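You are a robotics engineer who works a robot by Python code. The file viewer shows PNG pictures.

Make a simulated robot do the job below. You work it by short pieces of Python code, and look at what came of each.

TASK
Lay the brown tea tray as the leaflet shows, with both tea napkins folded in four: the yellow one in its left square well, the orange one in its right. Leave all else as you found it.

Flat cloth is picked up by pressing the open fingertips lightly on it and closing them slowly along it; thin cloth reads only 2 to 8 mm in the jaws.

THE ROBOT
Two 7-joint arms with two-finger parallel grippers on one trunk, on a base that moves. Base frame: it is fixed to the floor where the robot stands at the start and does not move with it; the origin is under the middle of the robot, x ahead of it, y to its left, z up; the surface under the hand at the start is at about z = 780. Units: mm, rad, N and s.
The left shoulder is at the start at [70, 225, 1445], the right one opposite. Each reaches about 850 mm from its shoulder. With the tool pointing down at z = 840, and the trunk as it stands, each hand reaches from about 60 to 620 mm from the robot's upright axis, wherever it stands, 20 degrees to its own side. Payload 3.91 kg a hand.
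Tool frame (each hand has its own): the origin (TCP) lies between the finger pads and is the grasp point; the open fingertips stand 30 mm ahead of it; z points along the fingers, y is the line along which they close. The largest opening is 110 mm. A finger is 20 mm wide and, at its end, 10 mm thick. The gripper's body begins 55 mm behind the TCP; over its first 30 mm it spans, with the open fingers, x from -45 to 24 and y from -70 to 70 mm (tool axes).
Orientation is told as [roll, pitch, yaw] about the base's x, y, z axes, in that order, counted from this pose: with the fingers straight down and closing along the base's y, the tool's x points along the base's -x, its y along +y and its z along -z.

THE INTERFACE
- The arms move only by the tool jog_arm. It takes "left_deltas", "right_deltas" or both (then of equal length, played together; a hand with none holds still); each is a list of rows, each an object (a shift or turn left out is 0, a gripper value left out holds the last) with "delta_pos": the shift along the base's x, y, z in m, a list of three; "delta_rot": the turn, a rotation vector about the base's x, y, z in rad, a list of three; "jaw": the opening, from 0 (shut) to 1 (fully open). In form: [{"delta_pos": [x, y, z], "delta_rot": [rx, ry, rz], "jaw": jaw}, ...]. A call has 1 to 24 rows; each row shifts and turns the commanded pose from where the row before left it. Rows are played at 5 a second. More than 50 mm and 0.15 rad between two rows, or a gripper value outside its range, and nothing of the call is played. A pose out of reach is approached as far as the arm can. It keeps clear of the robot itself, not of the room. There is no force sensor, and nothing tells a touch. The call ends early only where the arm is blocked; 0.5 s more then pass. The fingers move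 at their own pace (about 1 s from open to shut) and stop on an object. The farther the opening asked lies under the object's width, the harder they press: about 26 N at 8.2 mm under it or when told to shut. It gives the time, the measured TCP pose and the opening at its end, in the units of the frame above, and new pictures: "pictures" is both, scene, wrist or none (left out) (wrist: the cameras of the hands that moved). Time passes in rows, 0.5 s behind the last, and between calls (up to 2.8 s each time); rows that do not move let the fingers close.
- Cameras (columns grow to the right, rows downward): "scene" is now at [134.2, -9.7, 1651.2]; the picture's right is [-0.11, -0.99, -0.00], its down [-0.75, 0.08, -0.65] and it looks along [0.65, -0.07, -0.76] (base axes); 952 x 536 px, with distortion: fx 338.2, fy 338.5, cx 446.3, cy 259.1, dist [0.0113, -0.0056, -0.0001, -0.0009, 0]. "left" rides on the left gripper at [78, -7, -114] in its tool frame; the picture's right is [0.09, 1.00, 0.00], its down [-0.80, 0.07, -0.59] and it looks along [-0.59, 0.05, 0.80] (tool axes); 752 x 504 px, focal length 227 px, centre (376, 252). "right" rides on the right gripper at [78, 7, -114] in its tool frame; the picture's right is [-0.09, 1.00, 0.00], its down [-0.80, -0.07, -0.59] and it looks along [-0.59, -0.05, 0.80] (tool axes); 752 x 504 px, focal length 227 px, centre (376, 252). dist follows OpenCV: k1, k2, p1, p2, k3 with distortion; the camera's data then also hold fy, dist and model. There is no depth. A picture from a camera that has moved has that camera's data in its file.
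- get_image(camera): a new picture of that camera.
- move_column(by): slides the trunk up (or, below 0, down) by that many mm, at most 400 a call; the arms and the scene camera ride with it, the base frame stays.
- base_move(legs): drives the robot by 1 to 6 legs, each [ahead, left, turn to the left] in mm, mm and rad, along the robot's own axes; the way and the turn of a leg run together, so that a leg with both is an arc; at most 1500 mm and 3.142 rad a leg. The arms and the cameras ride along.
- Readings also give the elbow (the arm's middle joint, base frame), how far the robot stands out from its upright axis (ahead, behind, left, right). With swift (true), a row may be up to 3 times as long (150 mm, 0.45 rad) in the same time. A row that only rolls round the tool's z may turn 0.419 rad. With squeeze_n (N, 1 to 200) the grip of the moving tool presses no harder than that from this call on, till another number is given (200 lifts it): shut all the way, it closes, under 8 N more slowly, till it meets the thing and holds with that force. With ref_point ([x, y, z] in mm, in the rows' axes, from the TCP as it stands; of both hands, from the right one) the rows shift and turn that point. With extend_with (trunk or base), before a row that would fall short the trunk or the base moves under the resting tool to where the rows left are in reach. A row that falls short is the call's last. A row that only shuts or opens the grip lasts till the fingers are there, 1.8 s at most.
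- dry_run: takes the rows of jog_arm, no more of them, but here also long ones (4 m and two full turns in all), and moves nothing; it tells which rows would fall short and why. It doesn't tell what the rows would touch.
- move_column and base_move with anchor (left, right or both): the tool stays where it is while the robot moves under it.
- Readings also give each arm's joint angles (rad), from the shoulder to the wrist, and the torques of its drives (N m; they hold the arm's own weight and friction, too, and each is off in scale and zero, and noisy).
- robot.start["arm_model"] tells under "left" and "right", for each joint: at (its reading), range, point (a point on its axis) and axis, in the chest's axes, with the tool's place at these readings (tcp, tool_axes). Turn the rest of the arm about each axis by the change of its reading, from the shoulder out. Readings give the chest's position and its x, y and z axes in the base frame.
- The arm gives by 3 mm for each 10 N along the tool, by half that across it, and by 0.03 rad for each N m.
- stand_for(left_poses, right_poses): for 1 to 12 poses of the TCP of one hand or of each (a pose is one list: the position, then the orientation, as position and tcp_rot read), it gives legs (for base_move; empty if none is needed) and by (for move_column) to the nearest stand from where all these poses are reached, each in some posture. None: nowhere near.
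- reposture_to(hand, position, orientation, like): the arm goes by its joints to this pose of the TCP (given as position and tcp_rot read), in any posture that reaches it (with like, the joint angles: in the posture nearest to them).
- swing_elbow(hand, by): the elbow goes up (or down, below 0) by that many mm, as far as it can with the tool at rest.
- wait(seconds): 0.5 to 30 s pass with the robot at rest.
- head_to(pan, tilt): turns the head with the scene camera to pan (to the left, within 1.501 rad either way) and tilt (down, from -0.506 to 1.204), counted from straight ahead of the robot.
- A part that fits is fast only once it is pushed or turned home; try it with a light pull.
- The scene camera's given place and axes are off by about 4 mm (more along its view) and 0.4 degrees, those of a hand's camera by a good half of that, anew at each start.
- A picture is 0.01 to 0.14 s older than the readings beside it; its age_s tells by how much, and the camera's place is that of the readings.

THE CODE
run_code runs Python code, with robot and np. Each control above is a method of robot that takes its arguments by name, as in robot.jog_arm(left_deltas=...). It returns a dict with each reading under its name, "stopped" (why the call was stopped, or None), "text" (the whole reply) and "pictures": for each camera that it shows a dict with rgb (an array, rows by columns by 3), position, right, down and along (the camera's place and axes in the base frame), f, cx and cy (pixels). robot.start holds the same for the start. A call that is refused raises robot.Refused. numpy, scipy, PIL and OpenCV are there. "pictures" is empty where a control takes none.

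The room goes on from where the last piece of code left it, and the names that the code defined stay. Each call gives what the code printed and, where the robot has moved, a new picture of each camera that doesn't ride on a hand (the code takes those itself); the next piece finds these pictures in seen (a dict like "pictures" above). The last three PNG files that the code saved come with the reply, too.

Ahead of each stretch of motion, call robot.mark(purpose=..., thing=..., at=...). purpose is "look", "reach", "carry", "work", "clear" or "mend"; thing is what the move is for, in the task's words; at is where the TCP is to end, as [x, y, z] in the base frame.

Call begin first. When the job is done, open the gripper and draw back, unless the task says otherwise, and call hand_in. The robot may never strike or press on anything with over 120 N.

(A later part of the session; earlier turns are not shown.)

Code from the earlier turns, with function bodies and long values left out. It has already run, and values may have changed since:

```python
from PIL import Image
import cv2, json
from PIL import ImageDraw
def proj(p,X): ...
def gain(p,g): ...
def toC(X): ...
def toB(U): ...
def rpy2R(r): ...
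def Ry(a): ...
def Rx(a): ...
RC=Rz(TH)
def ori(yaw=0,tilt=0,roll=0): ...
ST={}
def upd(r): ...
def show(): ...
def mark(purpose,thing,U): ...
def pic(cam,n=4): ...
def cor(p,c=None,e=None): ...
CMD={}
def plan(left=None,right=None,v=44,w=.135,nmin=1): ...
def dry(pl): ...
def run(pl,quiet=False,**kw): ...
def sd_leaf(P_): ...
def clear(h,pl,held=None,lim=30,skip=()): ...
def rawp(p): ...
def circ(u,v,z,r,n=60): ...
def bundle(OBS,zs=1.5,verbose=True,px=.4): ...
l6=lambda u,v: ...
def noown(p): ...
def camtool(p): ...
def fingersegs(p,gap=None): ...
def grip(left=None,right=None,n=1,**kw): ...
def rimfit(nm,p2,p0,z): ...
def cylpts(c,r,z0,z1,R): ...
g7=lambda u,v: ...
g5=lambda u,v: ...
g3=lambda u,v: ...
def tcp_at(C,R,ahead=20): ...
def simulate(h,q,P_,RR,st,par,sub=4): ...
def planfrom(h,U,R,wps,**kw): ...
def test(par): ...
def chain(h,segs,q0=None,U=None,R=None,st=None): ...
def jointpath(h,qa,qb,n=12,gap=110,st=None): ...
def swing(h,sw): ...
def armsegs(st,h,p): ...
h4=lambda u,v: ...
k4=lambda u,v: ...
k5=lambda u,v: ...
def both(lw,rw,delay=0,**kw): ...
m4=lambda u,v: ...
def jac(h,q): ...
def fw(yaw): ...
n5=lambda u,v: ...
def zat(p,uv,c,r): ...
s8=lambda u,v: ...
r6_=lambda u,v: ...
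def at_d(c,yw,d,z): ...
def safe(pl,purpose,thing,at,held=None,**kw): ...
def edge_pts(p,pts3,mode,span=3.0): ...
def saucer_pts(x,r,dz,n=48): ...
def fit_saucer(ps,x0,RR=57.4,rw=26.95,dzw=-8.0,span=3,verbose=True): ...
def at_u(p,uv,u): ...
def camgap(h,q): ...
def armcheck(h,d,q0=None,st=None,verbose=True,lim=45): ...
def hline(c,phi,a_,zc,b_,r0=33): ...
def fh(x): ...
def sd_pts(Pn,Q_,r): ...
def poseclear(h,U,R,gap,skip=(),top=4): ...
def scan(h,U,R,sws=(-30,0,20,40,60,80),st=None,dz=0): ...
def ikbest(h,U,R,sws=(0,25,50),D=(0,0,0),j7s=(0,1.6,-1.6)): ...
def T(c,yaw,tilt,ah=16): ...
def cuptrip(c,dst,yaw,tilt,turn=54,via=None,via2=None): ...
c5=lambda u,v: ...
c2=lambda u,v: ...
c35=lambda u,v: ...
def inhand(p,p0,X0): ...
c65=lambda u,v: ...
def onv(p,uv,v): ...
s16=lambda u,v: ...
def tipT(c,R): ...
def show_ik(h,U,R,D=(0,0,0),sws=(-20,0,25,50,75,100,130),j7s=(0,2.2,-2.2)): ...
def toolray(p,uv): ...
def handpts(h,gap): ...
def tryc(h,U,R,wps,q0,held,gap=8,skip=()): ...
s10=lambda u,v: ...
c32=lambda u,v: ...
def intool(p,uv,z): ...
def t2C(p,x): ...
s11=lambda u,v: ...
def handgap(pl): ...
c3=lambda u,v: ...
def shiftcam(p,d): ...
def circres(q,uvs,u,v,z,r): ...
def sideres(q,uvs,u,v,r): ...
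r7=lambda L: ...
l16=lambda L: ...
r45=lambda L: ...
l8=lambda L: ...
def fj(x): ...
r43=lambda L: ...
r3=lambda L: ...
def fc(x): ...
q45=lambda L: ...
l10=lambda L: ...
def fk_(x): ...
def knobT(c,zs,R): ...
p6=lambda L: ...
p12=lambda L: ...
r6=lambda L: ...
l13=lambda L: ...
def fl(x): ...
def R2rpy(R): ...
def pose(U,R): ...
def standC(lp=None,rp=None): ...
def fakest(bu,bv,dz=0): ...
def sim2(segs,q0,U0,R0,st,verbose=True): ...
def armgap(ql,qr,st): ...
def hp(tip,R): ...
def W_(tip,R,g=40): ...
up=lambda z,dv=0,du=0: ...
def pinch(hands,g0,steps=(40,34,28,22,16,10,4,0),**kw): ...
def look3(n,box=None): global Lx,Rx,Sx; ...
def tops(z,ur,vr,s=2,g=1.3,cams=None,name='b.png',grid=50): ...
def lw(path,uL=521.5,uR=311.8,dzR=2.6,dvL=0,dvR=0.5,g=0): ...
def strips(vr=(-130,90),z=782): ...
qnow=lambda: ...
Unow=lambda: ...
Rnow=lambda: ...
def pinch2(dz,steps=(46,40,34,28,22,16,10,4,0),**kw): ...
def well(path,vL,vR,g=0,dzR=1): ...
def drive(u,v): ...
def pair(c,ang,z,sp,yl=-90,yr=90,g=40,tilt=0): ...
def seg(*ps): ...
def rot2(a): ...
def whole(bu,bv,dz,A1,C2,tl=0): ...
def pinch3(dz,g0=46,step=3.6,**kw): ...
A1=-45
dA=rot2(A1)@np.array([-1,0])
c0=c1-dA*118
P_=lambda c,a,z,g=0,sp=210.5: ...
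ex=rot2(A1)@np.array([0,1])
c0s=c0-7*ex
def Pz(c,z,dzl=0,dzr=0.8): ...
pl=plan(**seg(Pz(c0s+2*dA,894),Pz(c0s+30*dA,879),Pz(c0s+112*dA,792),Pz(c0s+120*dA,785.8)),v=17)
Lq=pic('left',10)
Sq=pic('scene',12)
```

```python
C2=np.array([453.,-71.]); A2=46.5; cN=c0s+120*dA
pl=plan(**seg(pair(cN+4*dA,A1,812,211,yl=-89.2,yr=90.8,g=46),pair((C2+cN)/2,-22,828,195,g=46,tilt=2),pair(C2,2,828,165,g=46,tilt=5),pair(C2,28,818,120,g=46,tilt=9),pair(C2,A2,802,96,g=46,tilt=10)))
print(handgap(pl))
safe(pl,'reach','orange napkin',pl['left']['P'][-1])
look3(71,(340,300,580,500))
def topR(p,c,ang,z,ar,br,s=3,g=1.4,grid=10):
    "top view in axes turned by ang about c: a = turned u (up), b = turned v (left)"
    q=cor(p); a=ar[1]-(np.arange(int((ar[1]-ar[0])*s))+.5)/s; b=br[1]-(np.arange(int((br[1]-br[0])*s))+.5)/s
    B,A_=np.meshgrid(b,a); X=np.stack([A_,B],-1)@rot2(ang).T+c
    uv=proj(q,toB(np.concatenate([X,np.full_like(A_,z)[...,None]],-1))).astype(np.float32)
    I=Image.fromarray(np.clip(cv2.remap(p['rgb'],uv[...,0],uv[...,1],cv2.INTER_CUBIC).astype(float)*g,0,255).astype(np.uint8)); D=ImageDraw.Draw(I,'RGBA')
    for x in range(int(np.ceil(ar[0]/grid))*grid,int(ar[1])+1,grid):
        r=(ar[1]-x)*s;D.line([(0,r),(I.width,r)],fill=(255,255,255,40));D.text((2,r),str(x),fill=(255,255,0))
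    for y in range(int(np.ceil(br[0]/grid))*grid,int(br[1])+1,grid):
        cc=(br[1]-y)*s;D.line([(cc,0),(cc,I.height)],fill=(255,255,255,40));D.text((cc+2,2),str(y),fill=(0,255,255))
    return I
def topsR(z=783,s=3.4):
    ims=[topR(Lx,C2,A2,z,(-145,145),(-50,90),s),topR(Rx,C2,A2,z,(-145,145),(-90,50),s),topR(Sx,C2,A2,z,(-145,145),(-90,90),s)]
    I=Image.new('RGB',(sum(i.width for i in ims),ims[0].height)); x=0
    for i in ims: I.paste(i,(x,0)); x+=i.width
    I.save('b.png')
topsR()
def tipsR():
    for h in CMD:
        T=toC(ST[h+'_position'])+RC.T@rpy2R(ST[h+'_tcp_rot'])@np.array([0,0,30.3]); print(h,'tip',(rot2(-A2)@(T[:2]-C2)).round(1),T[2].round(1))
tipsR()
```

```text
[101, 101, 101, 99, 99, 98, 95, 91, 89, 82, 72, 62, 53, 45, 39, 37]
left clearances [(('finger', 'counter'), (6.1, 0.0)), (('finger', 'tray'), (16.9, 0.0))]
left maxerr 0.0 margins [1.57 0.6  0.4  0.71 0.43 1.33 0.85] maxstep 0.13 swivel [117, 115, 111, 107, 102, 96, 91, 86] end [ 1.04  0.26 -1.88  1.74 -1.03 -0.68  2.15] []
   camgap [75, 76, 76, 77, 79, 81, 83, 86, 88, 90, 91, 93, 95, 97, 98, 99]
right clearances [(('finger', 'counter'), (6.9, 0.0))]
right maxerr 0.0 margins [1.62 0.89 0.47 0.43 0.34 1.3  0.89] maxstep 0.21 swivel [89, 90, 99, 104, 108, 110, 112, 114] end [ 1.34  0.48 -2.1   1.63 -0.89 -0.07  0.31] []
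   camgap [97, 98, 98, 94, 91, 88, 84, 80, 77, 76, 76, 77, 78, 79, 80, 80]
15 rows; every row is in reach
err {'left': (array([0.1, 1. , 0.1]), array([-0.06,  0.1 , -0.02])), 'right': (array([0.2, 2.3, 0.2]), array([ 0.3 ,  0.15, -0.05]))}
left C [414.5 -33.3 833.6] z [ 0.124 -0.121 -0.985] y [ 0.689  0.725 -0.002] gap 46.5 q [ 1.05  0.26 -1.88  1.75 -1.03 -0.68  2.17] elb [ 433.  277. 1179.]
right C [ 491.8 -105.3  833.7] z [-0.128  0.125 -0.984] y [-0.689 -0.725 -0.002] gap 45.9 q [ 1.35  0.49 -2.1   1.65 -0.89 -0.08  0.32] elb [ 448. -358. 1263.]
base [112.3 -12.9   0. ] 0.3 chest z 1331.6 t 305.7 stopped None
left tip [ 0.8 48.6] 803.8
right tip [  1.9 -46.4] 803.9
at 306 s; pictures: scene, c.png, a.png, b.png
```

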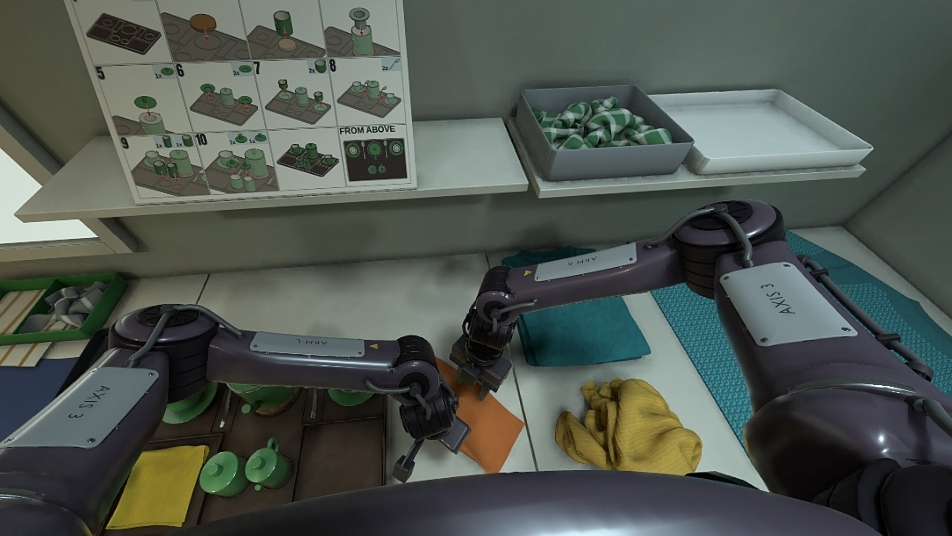

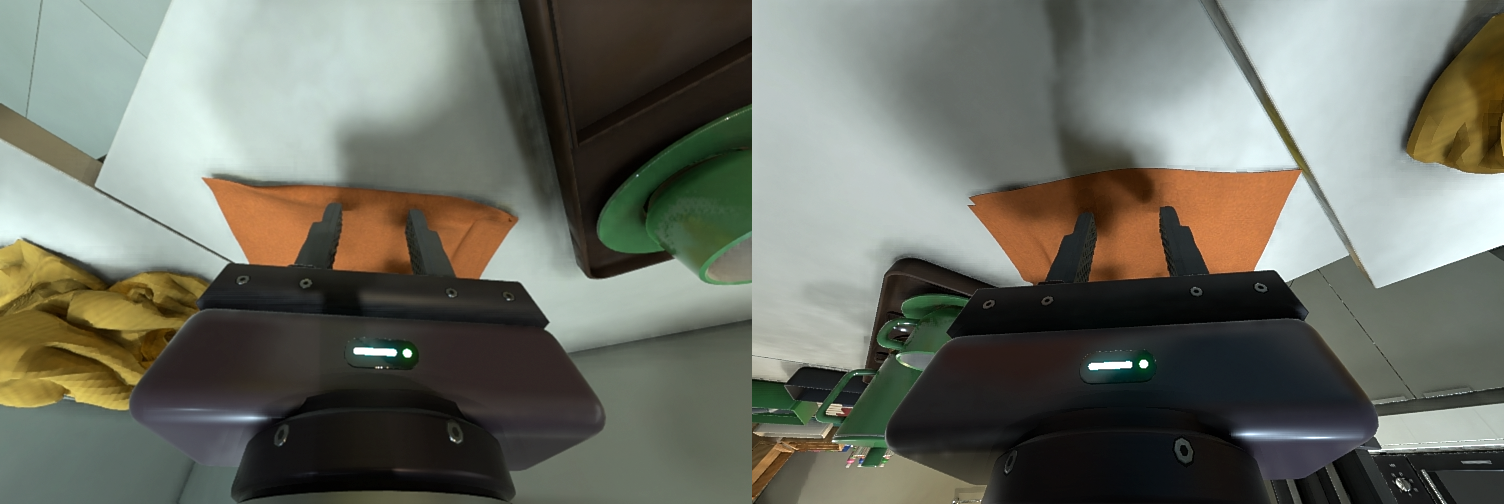

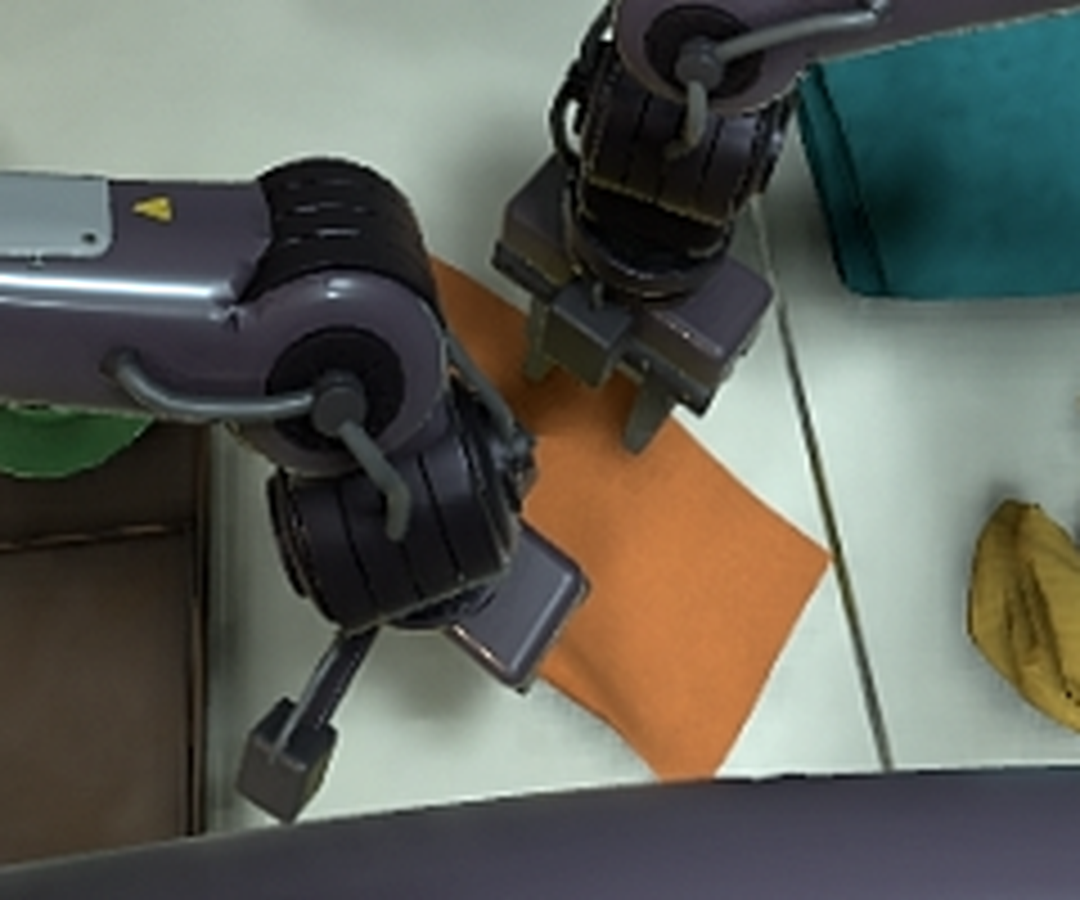

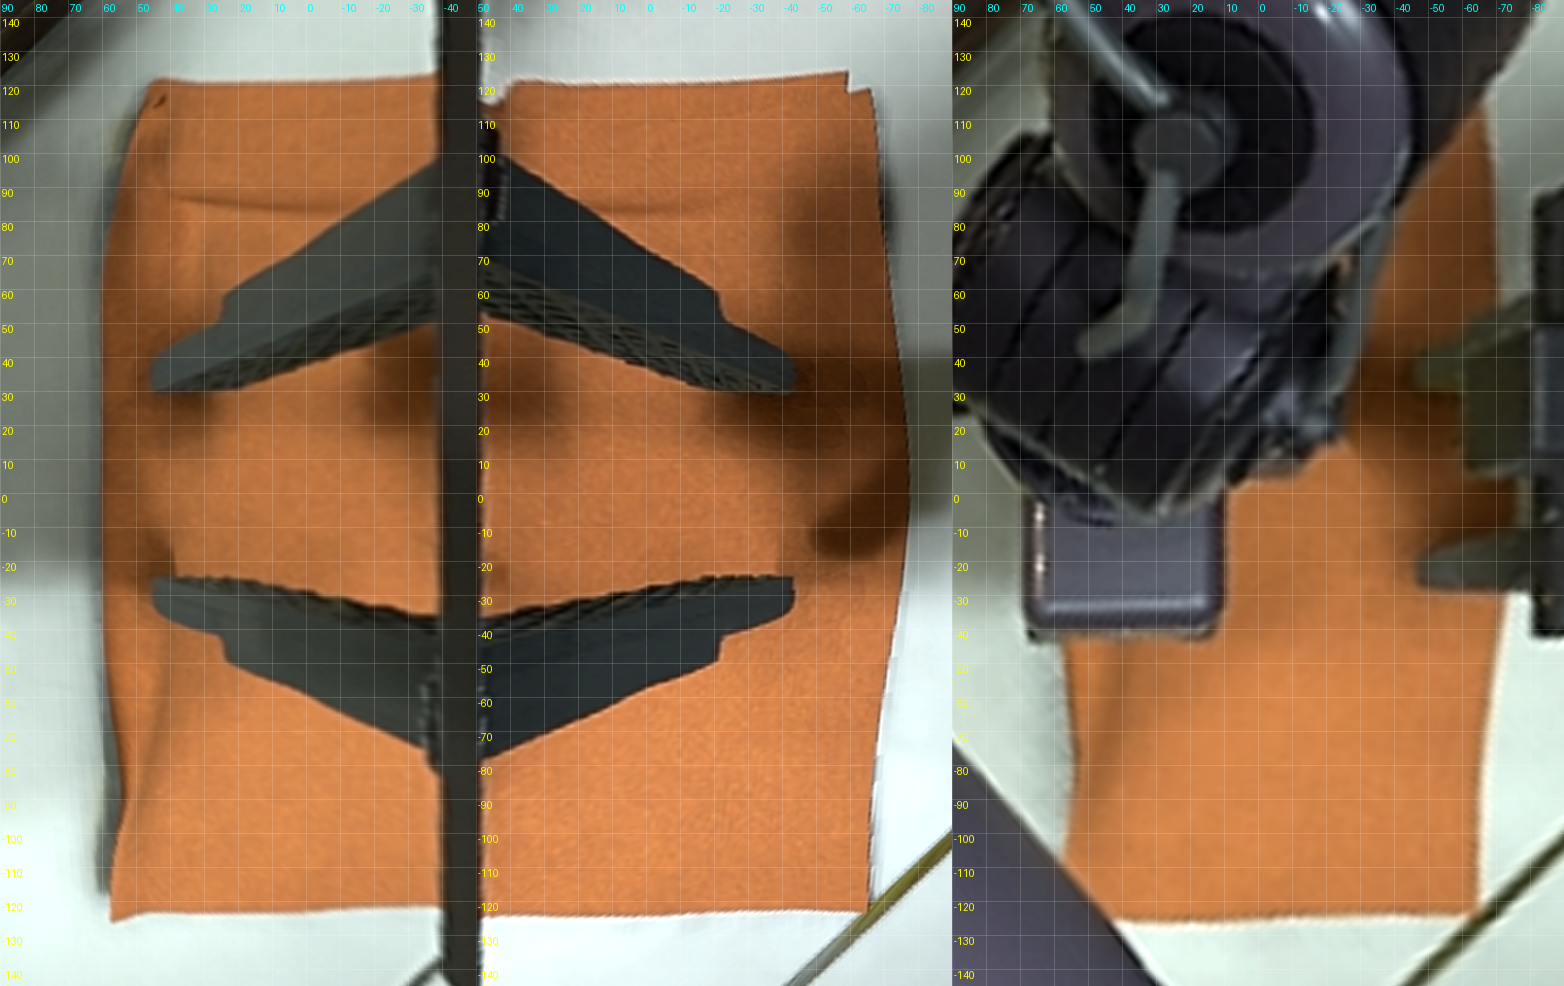

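```python
Lq=pic('left',12); Rq=pic('right',12)
a=Image.fromarray(gain(Lq,1.6)['rgb']).crop((420,180,540,280)).resize((1080,900),Image.BICUBIC)
a.save('b.png')
Image.fromarray(gain(Rq,1.6)['rgb']).crop((205,180,325,290)).resize((1080,990),Image.BICUBIC).save('a.png')
```

```text
at 306 s; pictures: b.png, a.png
```

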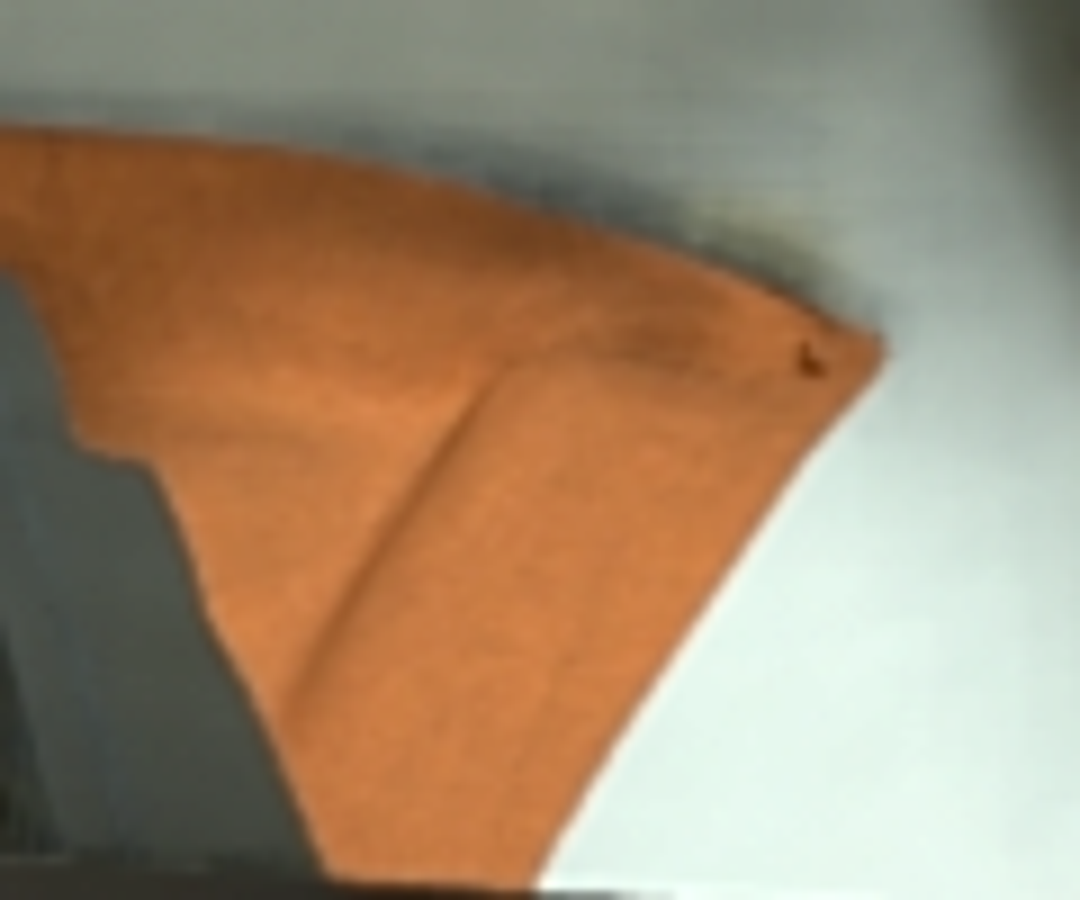

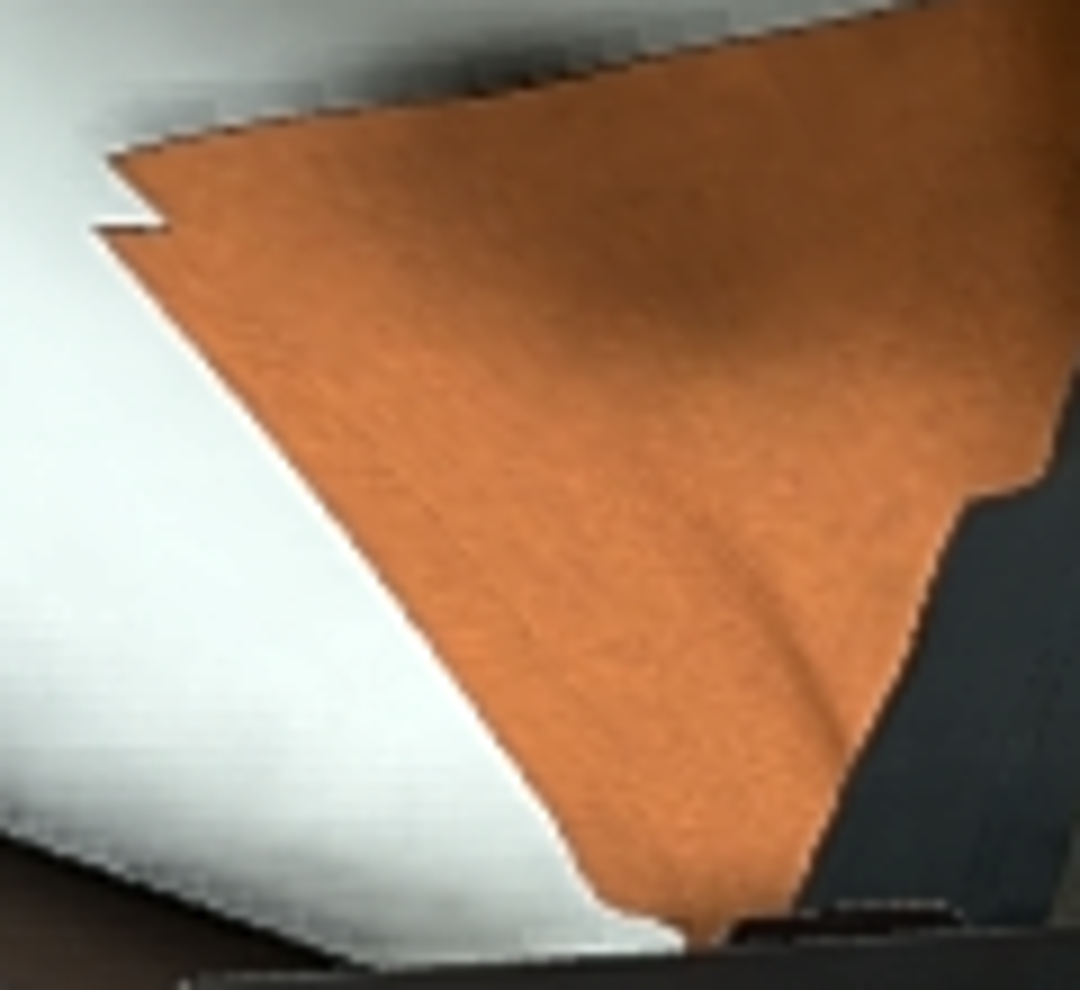

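```python
def tipw(a,b,z,side,g=46,ang=None,c=None,tilt=10):
    ang=A2 if ang is None else ang; c=C2 if c is None else c
    xy=rot2(ang)@np.array([a,b])+c; return W_([xy[0],xy[1],z],ori((-90 if side=='left' else 90)+ang,tilt),g)
pl=plan(left=[tipw(-2.5,47,779.2,'left')],right=[tipw(-2.7,-54.3,779.2,'right')],v=8,nmin=3)
print(handgap(pl)); dry(pl)
mark('reach','orange napkin',pl['left']['P'][-1]); run(pl); tipsR()
look3(72); topsR()
```

```text
[37, 38, 40, 41, 42]
4 rows; every row is in reach
err {'left': (array([0.1, 0.7, 2.5]), array([-0.14,  0.02, -0.07])), 'right': (array([-0.6,  2. ,  0.5]), array([ 0.1 ,  0.02, -0.15]))}
left C [413.5 -36.1 813.2] z [ 0.126 -0.122 -0.985] y [ 0.689  0.724 -0.002] gap 46.6 q [ 1.02  0.25 -1.91  1.69 -0.96 -0.69  2.1 ] elb [ 430.  270. 1171.]
right C [ 493.8 -112.   811.2] z [-0.126  0.122 -0.985] y [-0.69  -0.724 -0.001] gap 45.9 q [ 1.31  0.48 -2.12  1.58 -0.85 -0.07  0.28] elb [ 445. -356. 1254.]
base [112.3 -12.9   0. ] 0.3 chest z 1331.8 t 306.9 stopped None
left tip [-2.  47.4] 783.4
right tip [ -1.6 -52.5] 781.4
at 307 s; pictures: scene, c.png, b.png
```

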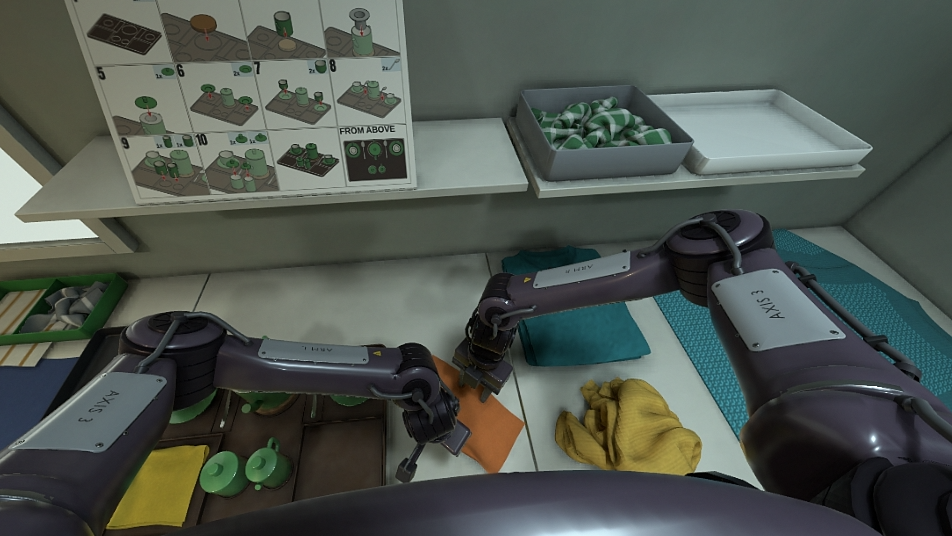

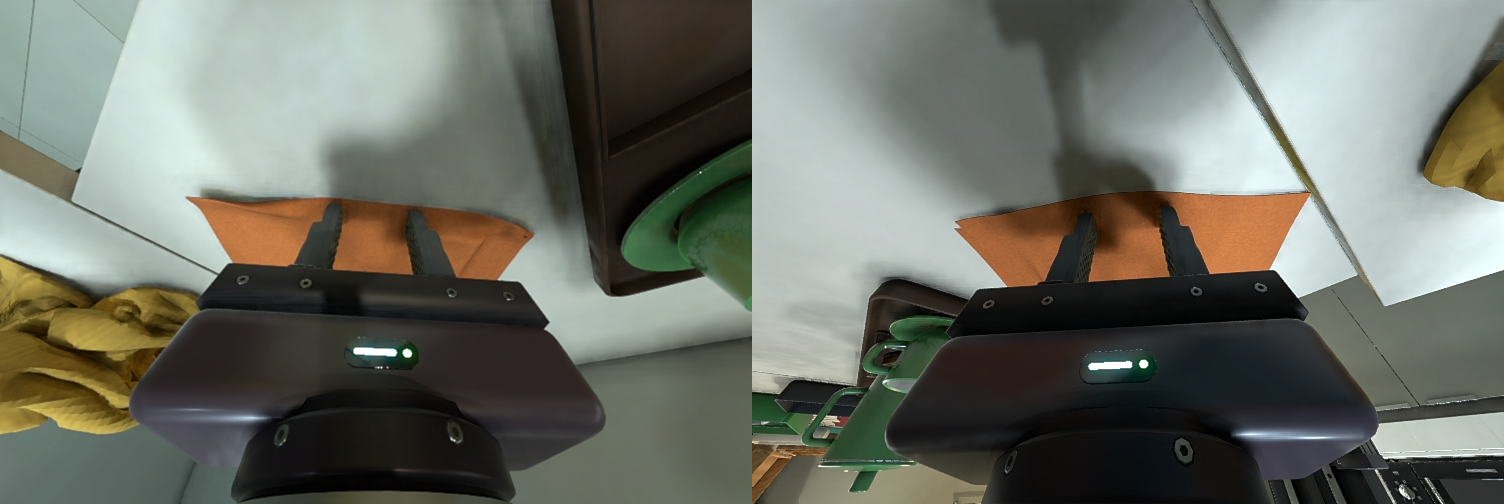

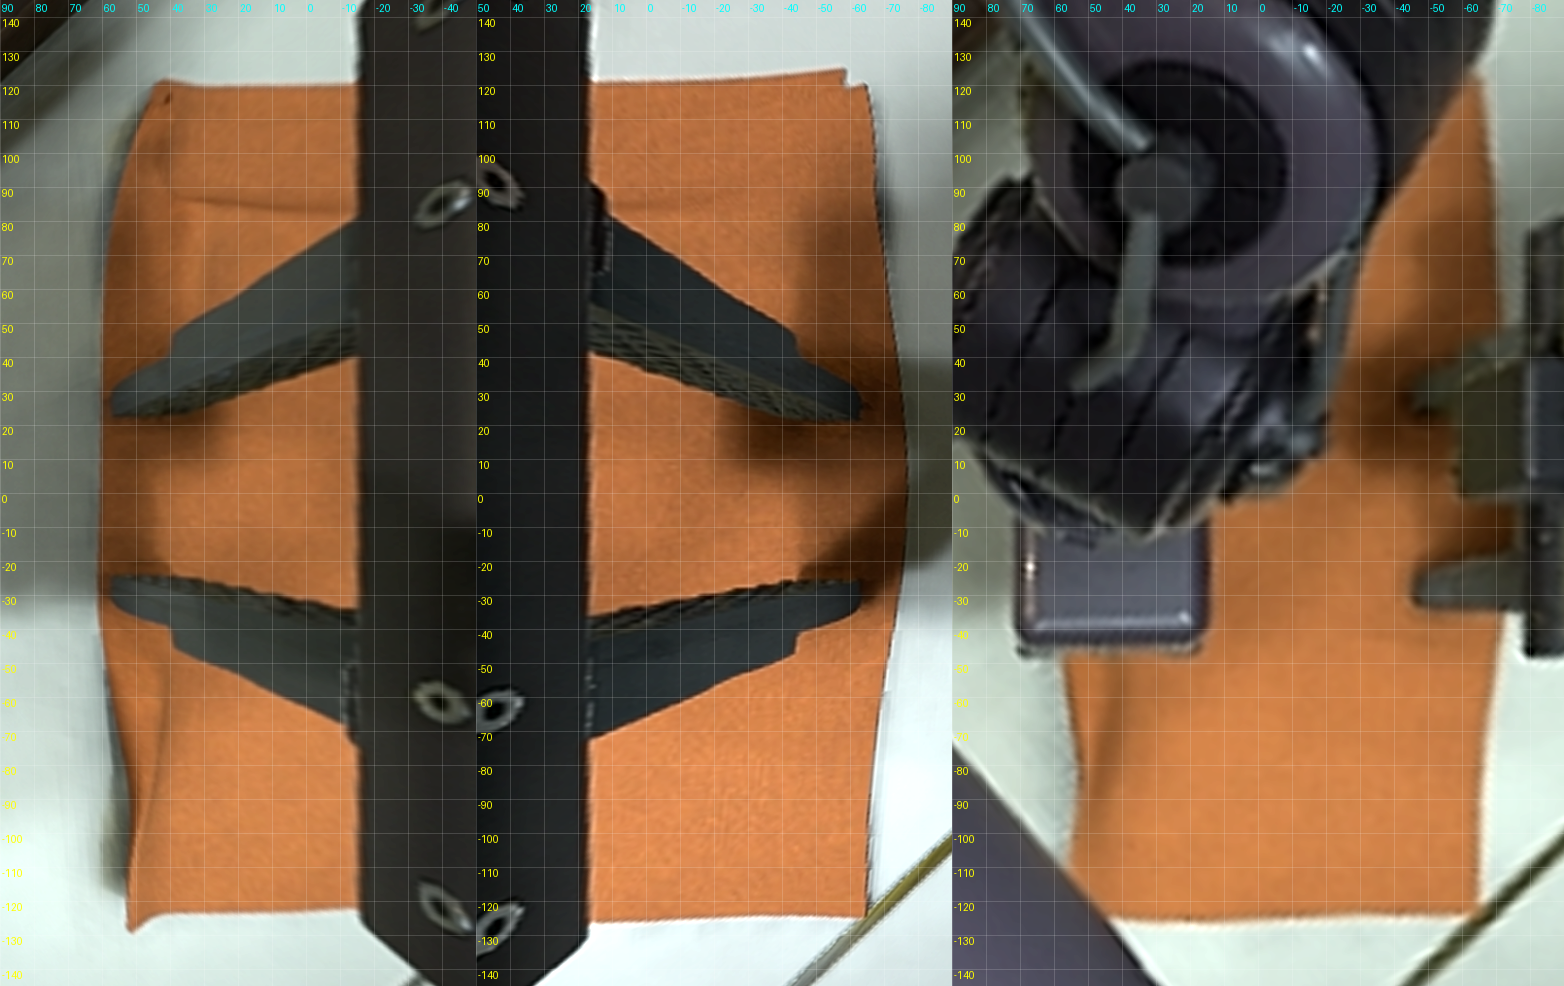

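```python
gs=[46,42,38,34,30,26,22,18,14,10,6,0,0]
k={}
for h,d0 in (('left',0.0),('right',-1.9)):
    dz=[d0]+[-0.06]*11+[0]
    k[h+'_deltas']=[{'jaw':g/110,'delta_pos':[0,0,d/1000]} for g,d in zip(gs,dz)]
    CMD[h][0]=CMD[h][0]+np.array([0,0,sum(dz)]); CMD[h][2]=0
mark('work','orange napkin',CMD['left'][0])
r=upd(robot.jog_arm(**k)); show(); tipsR()
look3(73,(400,340,560,490)); topsR()
```

```text
left C [413.3 -36.6 813.2] z [ 0.126 -0.117 -0.985] y [0.685 0.728 0.001] gap 1.6 q [ 1.01  0.24 -1.91  1.69 -0.97 -0.69  2.11] elb [ 431.  268. 1168.]
right C [ 493.9 -112.3  811.1] z [-0.123  0.122 -0.985] y [-0.687 -0.727 -0.004] gap 5.5 q [ 1.31  0.48 -2.12  1.58 -0.85 -0.08  0.27] elb [ 447. -357. 1250.]
base [112.3 -12.9   0. ] 0.3 chest z 1331.1 t 316.5 stopped None
left tip [-2.3 47.3] 783.4
right tip [ -1.8 -52.8] 781.3
at 317 s; pictures: scene, c.png, a.png, b.png
```

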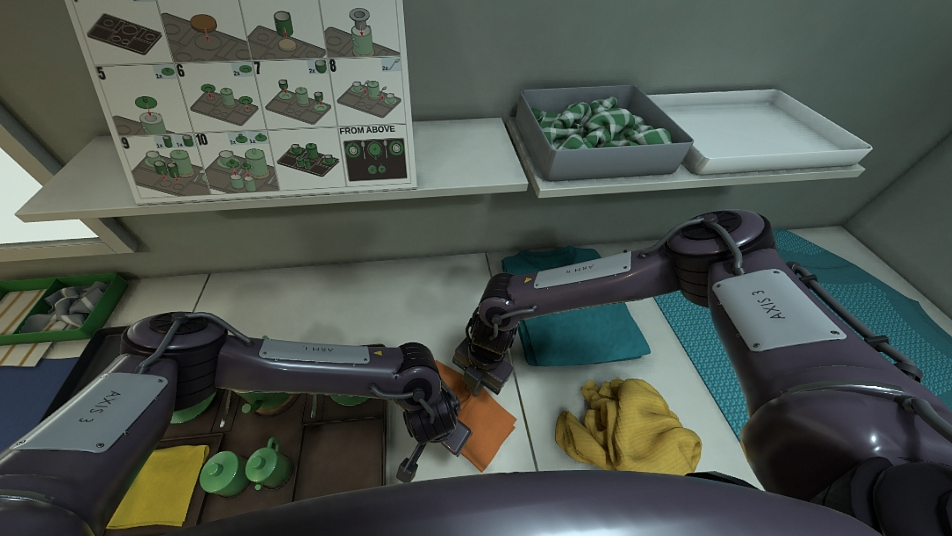

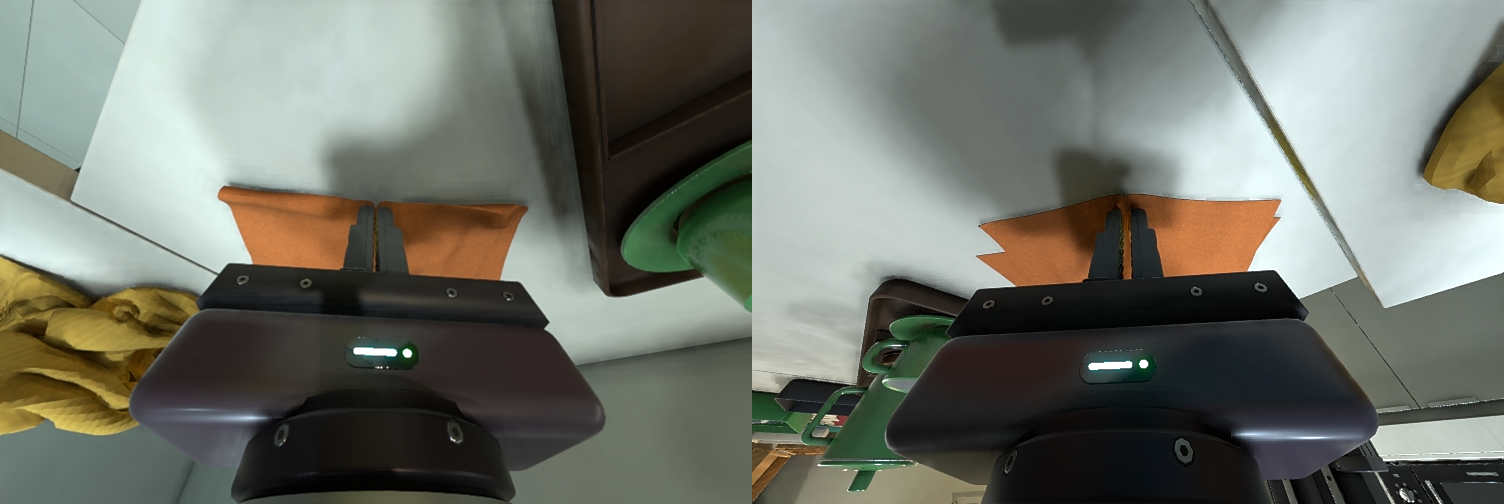

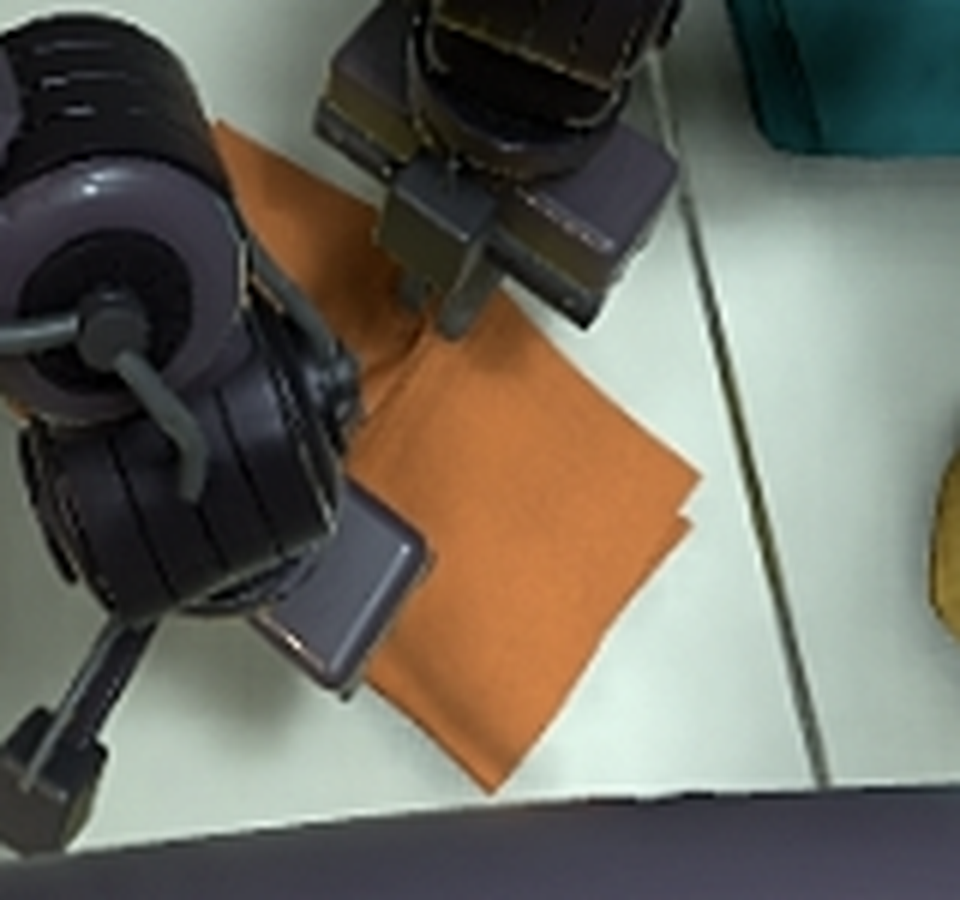

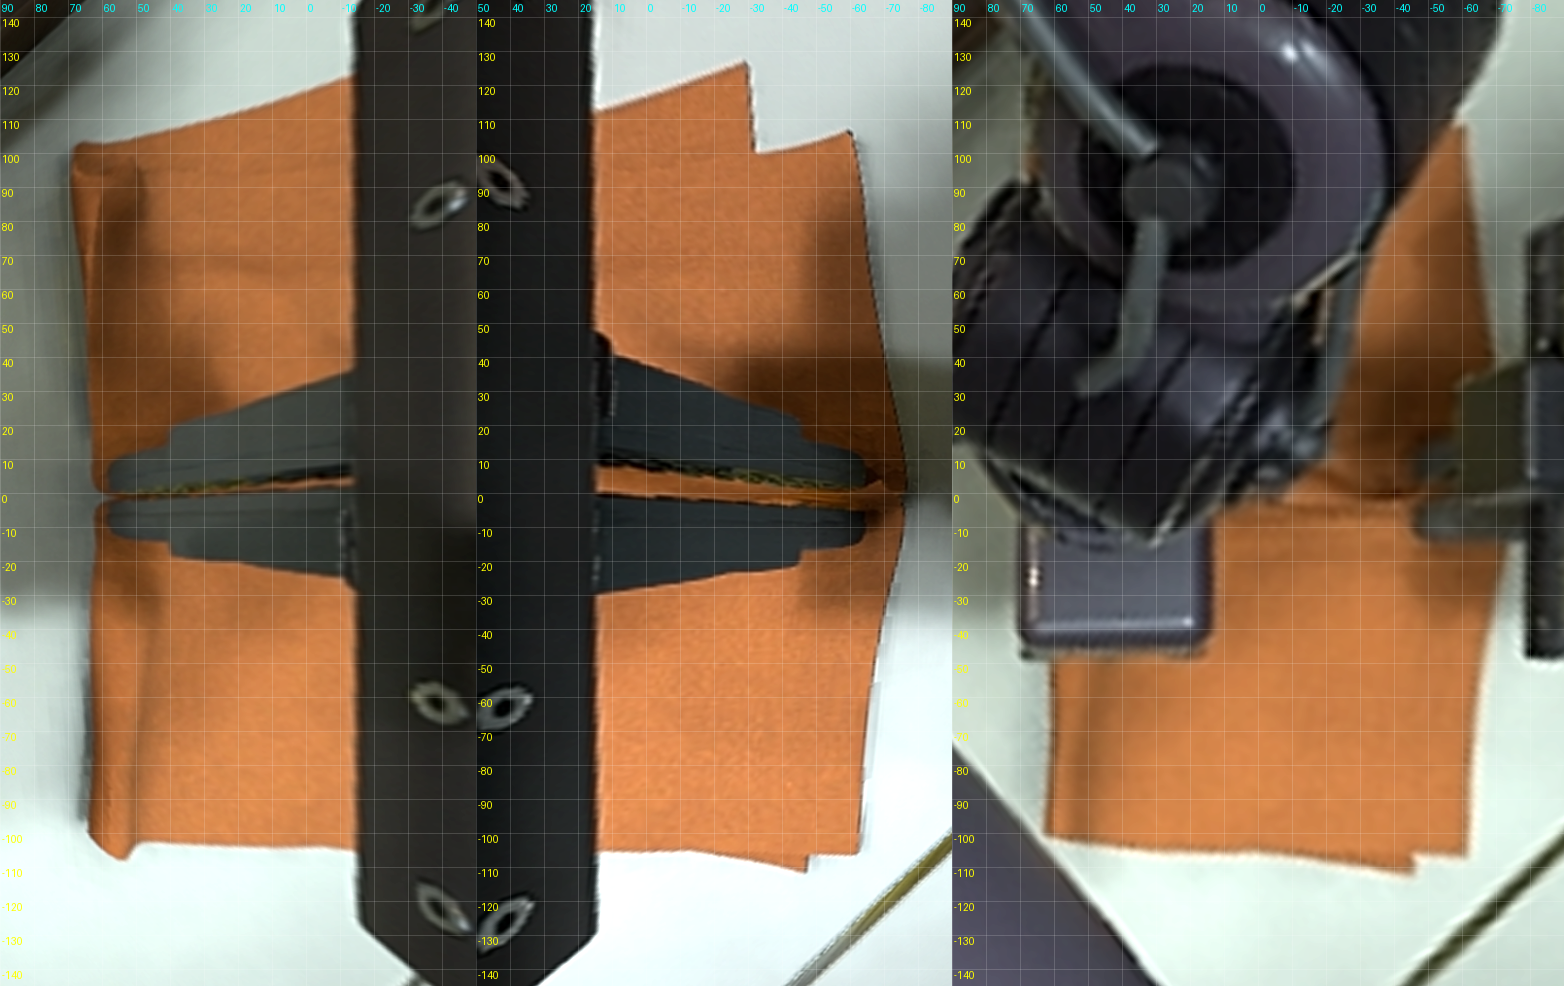

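```python
mark('mend','orange napkin',CMD['right'][0])
r=upd(robot.jog_arm(right_deltas=[{'jaw':g/110} for g in (16,28,38,48)])); CMD['right'][2]=48/110; show(); tipsR()
look3(74,(400,340,560,490)); topsR()
```

```text
left C [413.3 -36.6 813.2] z [ 0.125 -0.119 -0.985] y [ 0.686  0.728 -0.001] gap 1.6 q [ 1.01  0.24 -1.91  1.69 -0.97 -0.69  2.11] elb [ 431.  268. 1168.]
right C [ 494.5 -112.   811.5] z [-0.123  0.12  -0.985] y [-0.686 -0.727 -0.003] gap 47.5 q [ 1.31  0.47 -2.12  1.58 -0.85 -0.08  0.27] elb [ 444. -352. 1251.]
base [112.3 -12.9   0. ] 0.3 chest z 1331.1 t 318.5 stopped None
left tip [-2.4 47.3] 783.4
right tip [ -1.1 -53.1] 781.6
at 319 s; pictures: scene, c.png, a.png, b.png
```

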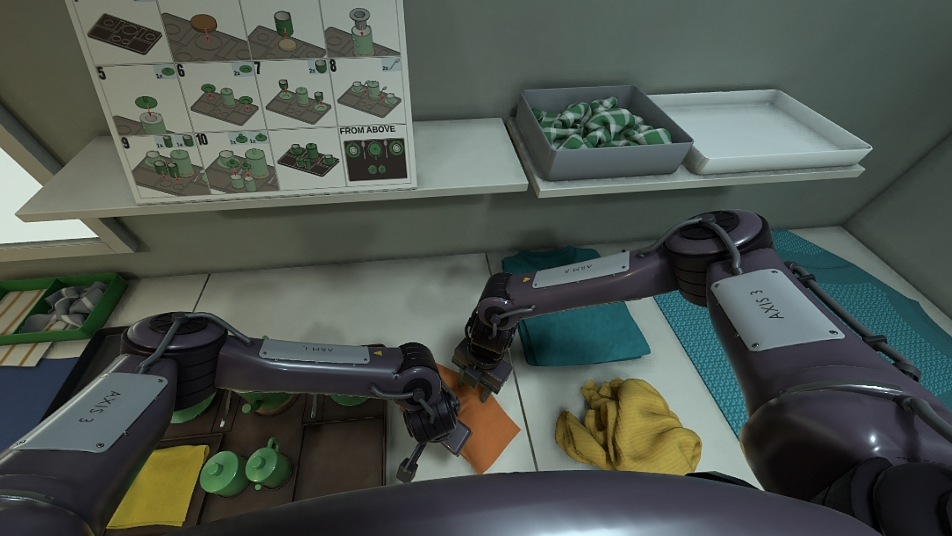

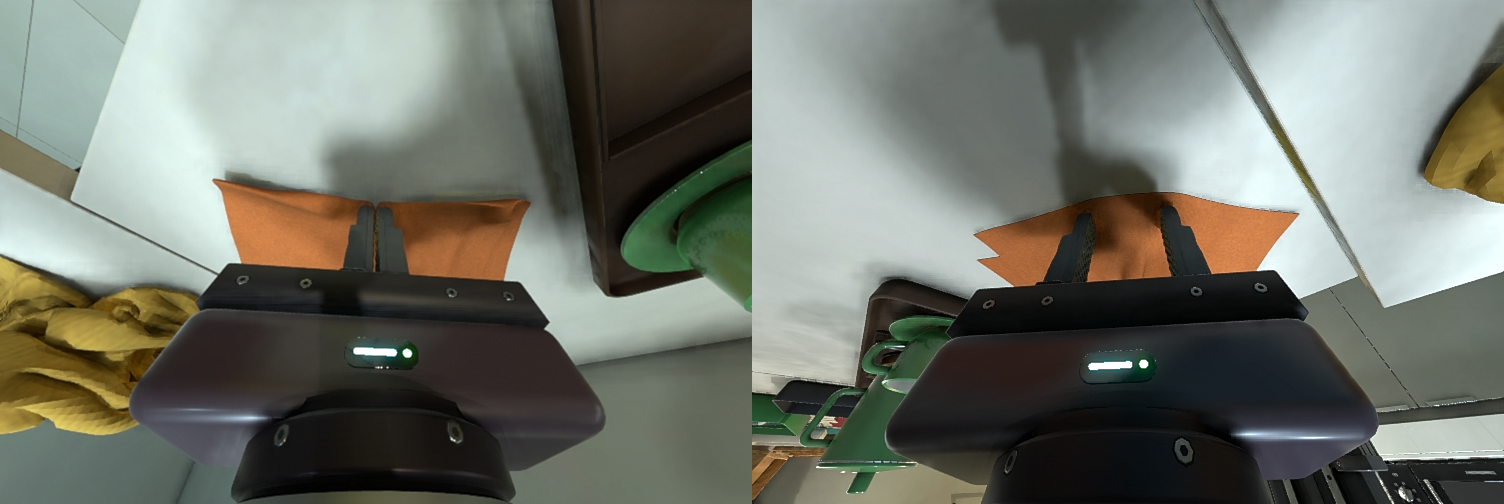

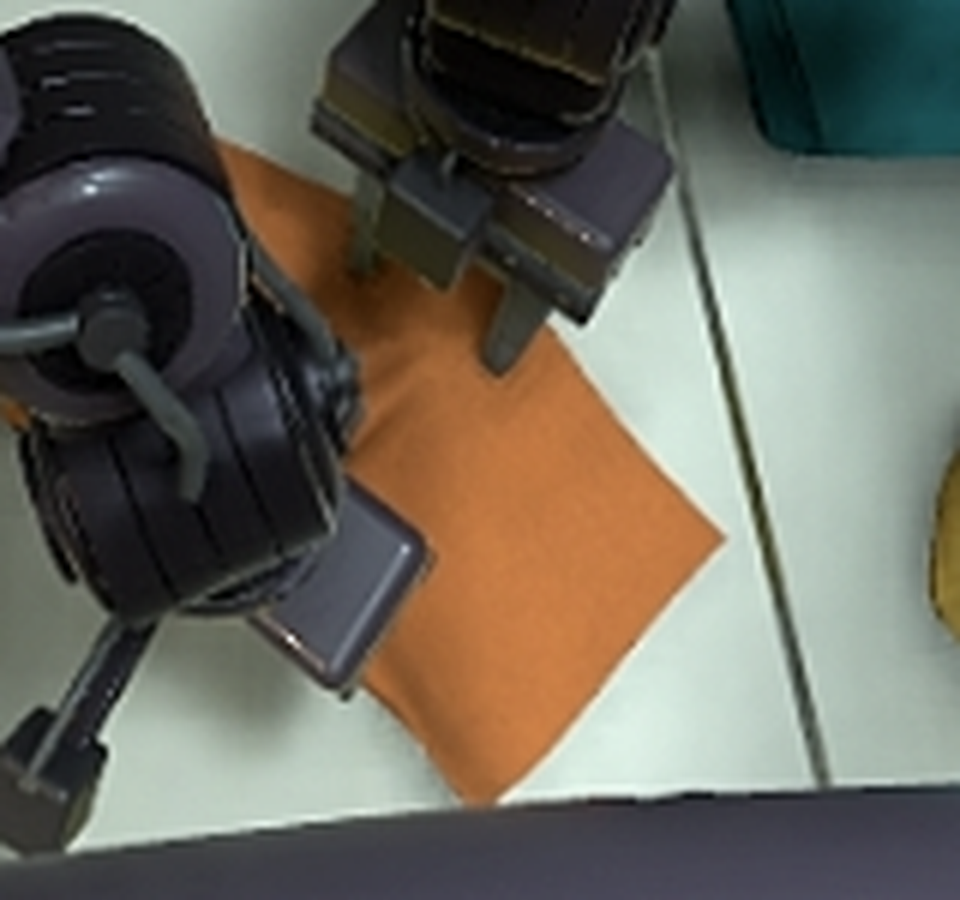

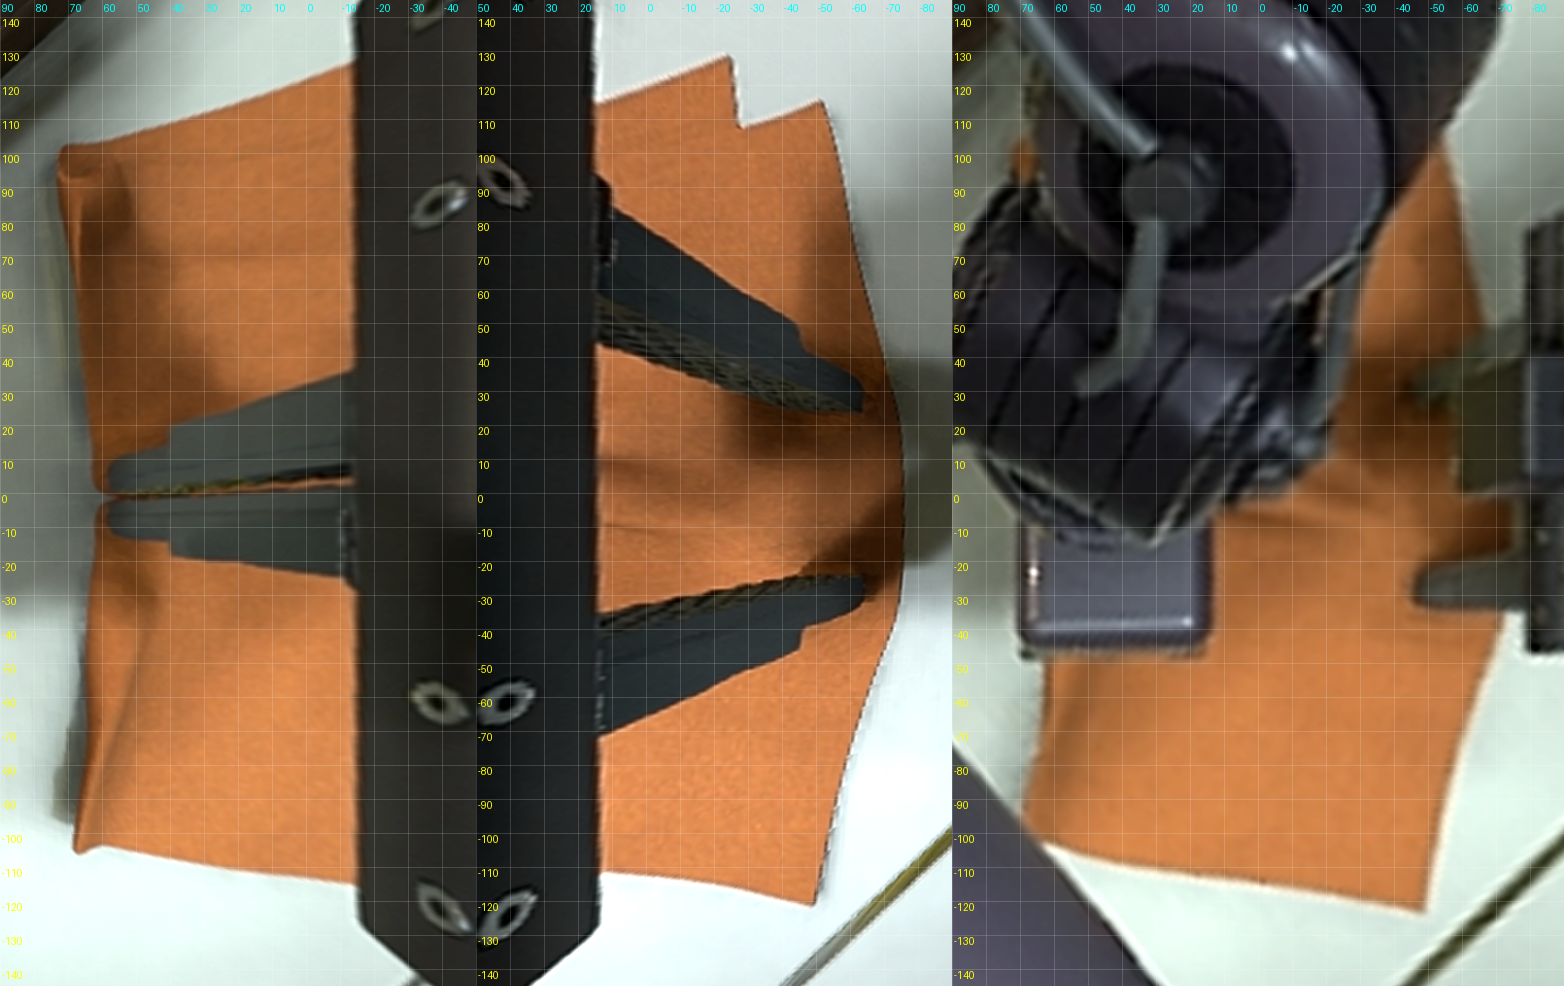

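```python
mark('mend','orange napkin',CMD['left'][0])
r=upd(robot.jog_arm(left_deltas=[{'jaw':g/110} for g in (14,26,38,50)])); CMD['left'][2]=50/110; show(); tipsR()
look3(75,(400,340,560,490)); topsR()
```

```text
left C [414.2 -36.1 813.4] z [ 0.125 -0.119 -0.985] y [ 0.686  0.728 -0.001] gap 50.2 q [ 1.01  0.25 -1.91  1.69 -0.97 -0.69  2.11] elb [ 431.  268. 1168.]
right C [ 494.5 -112.   811.5] z [-0.123  0.12  -0.985] y [-0.686 -0.727 -0.003] gap 47.5 q [ 1.31  0.47 -2.12  1.58 -0.85 -0.08  0.27] elb [ 444. -352. 1251.]
base [112.3 -12.9   0. ] 0.3 chest z 1331.1 t 320.9 stopped None
left tip [-1.5 46.9] 783.6
right tip [ -1.1 -53.1] 781.6
at 321 s; pictures: scene, c.png, a.png, b.png
```

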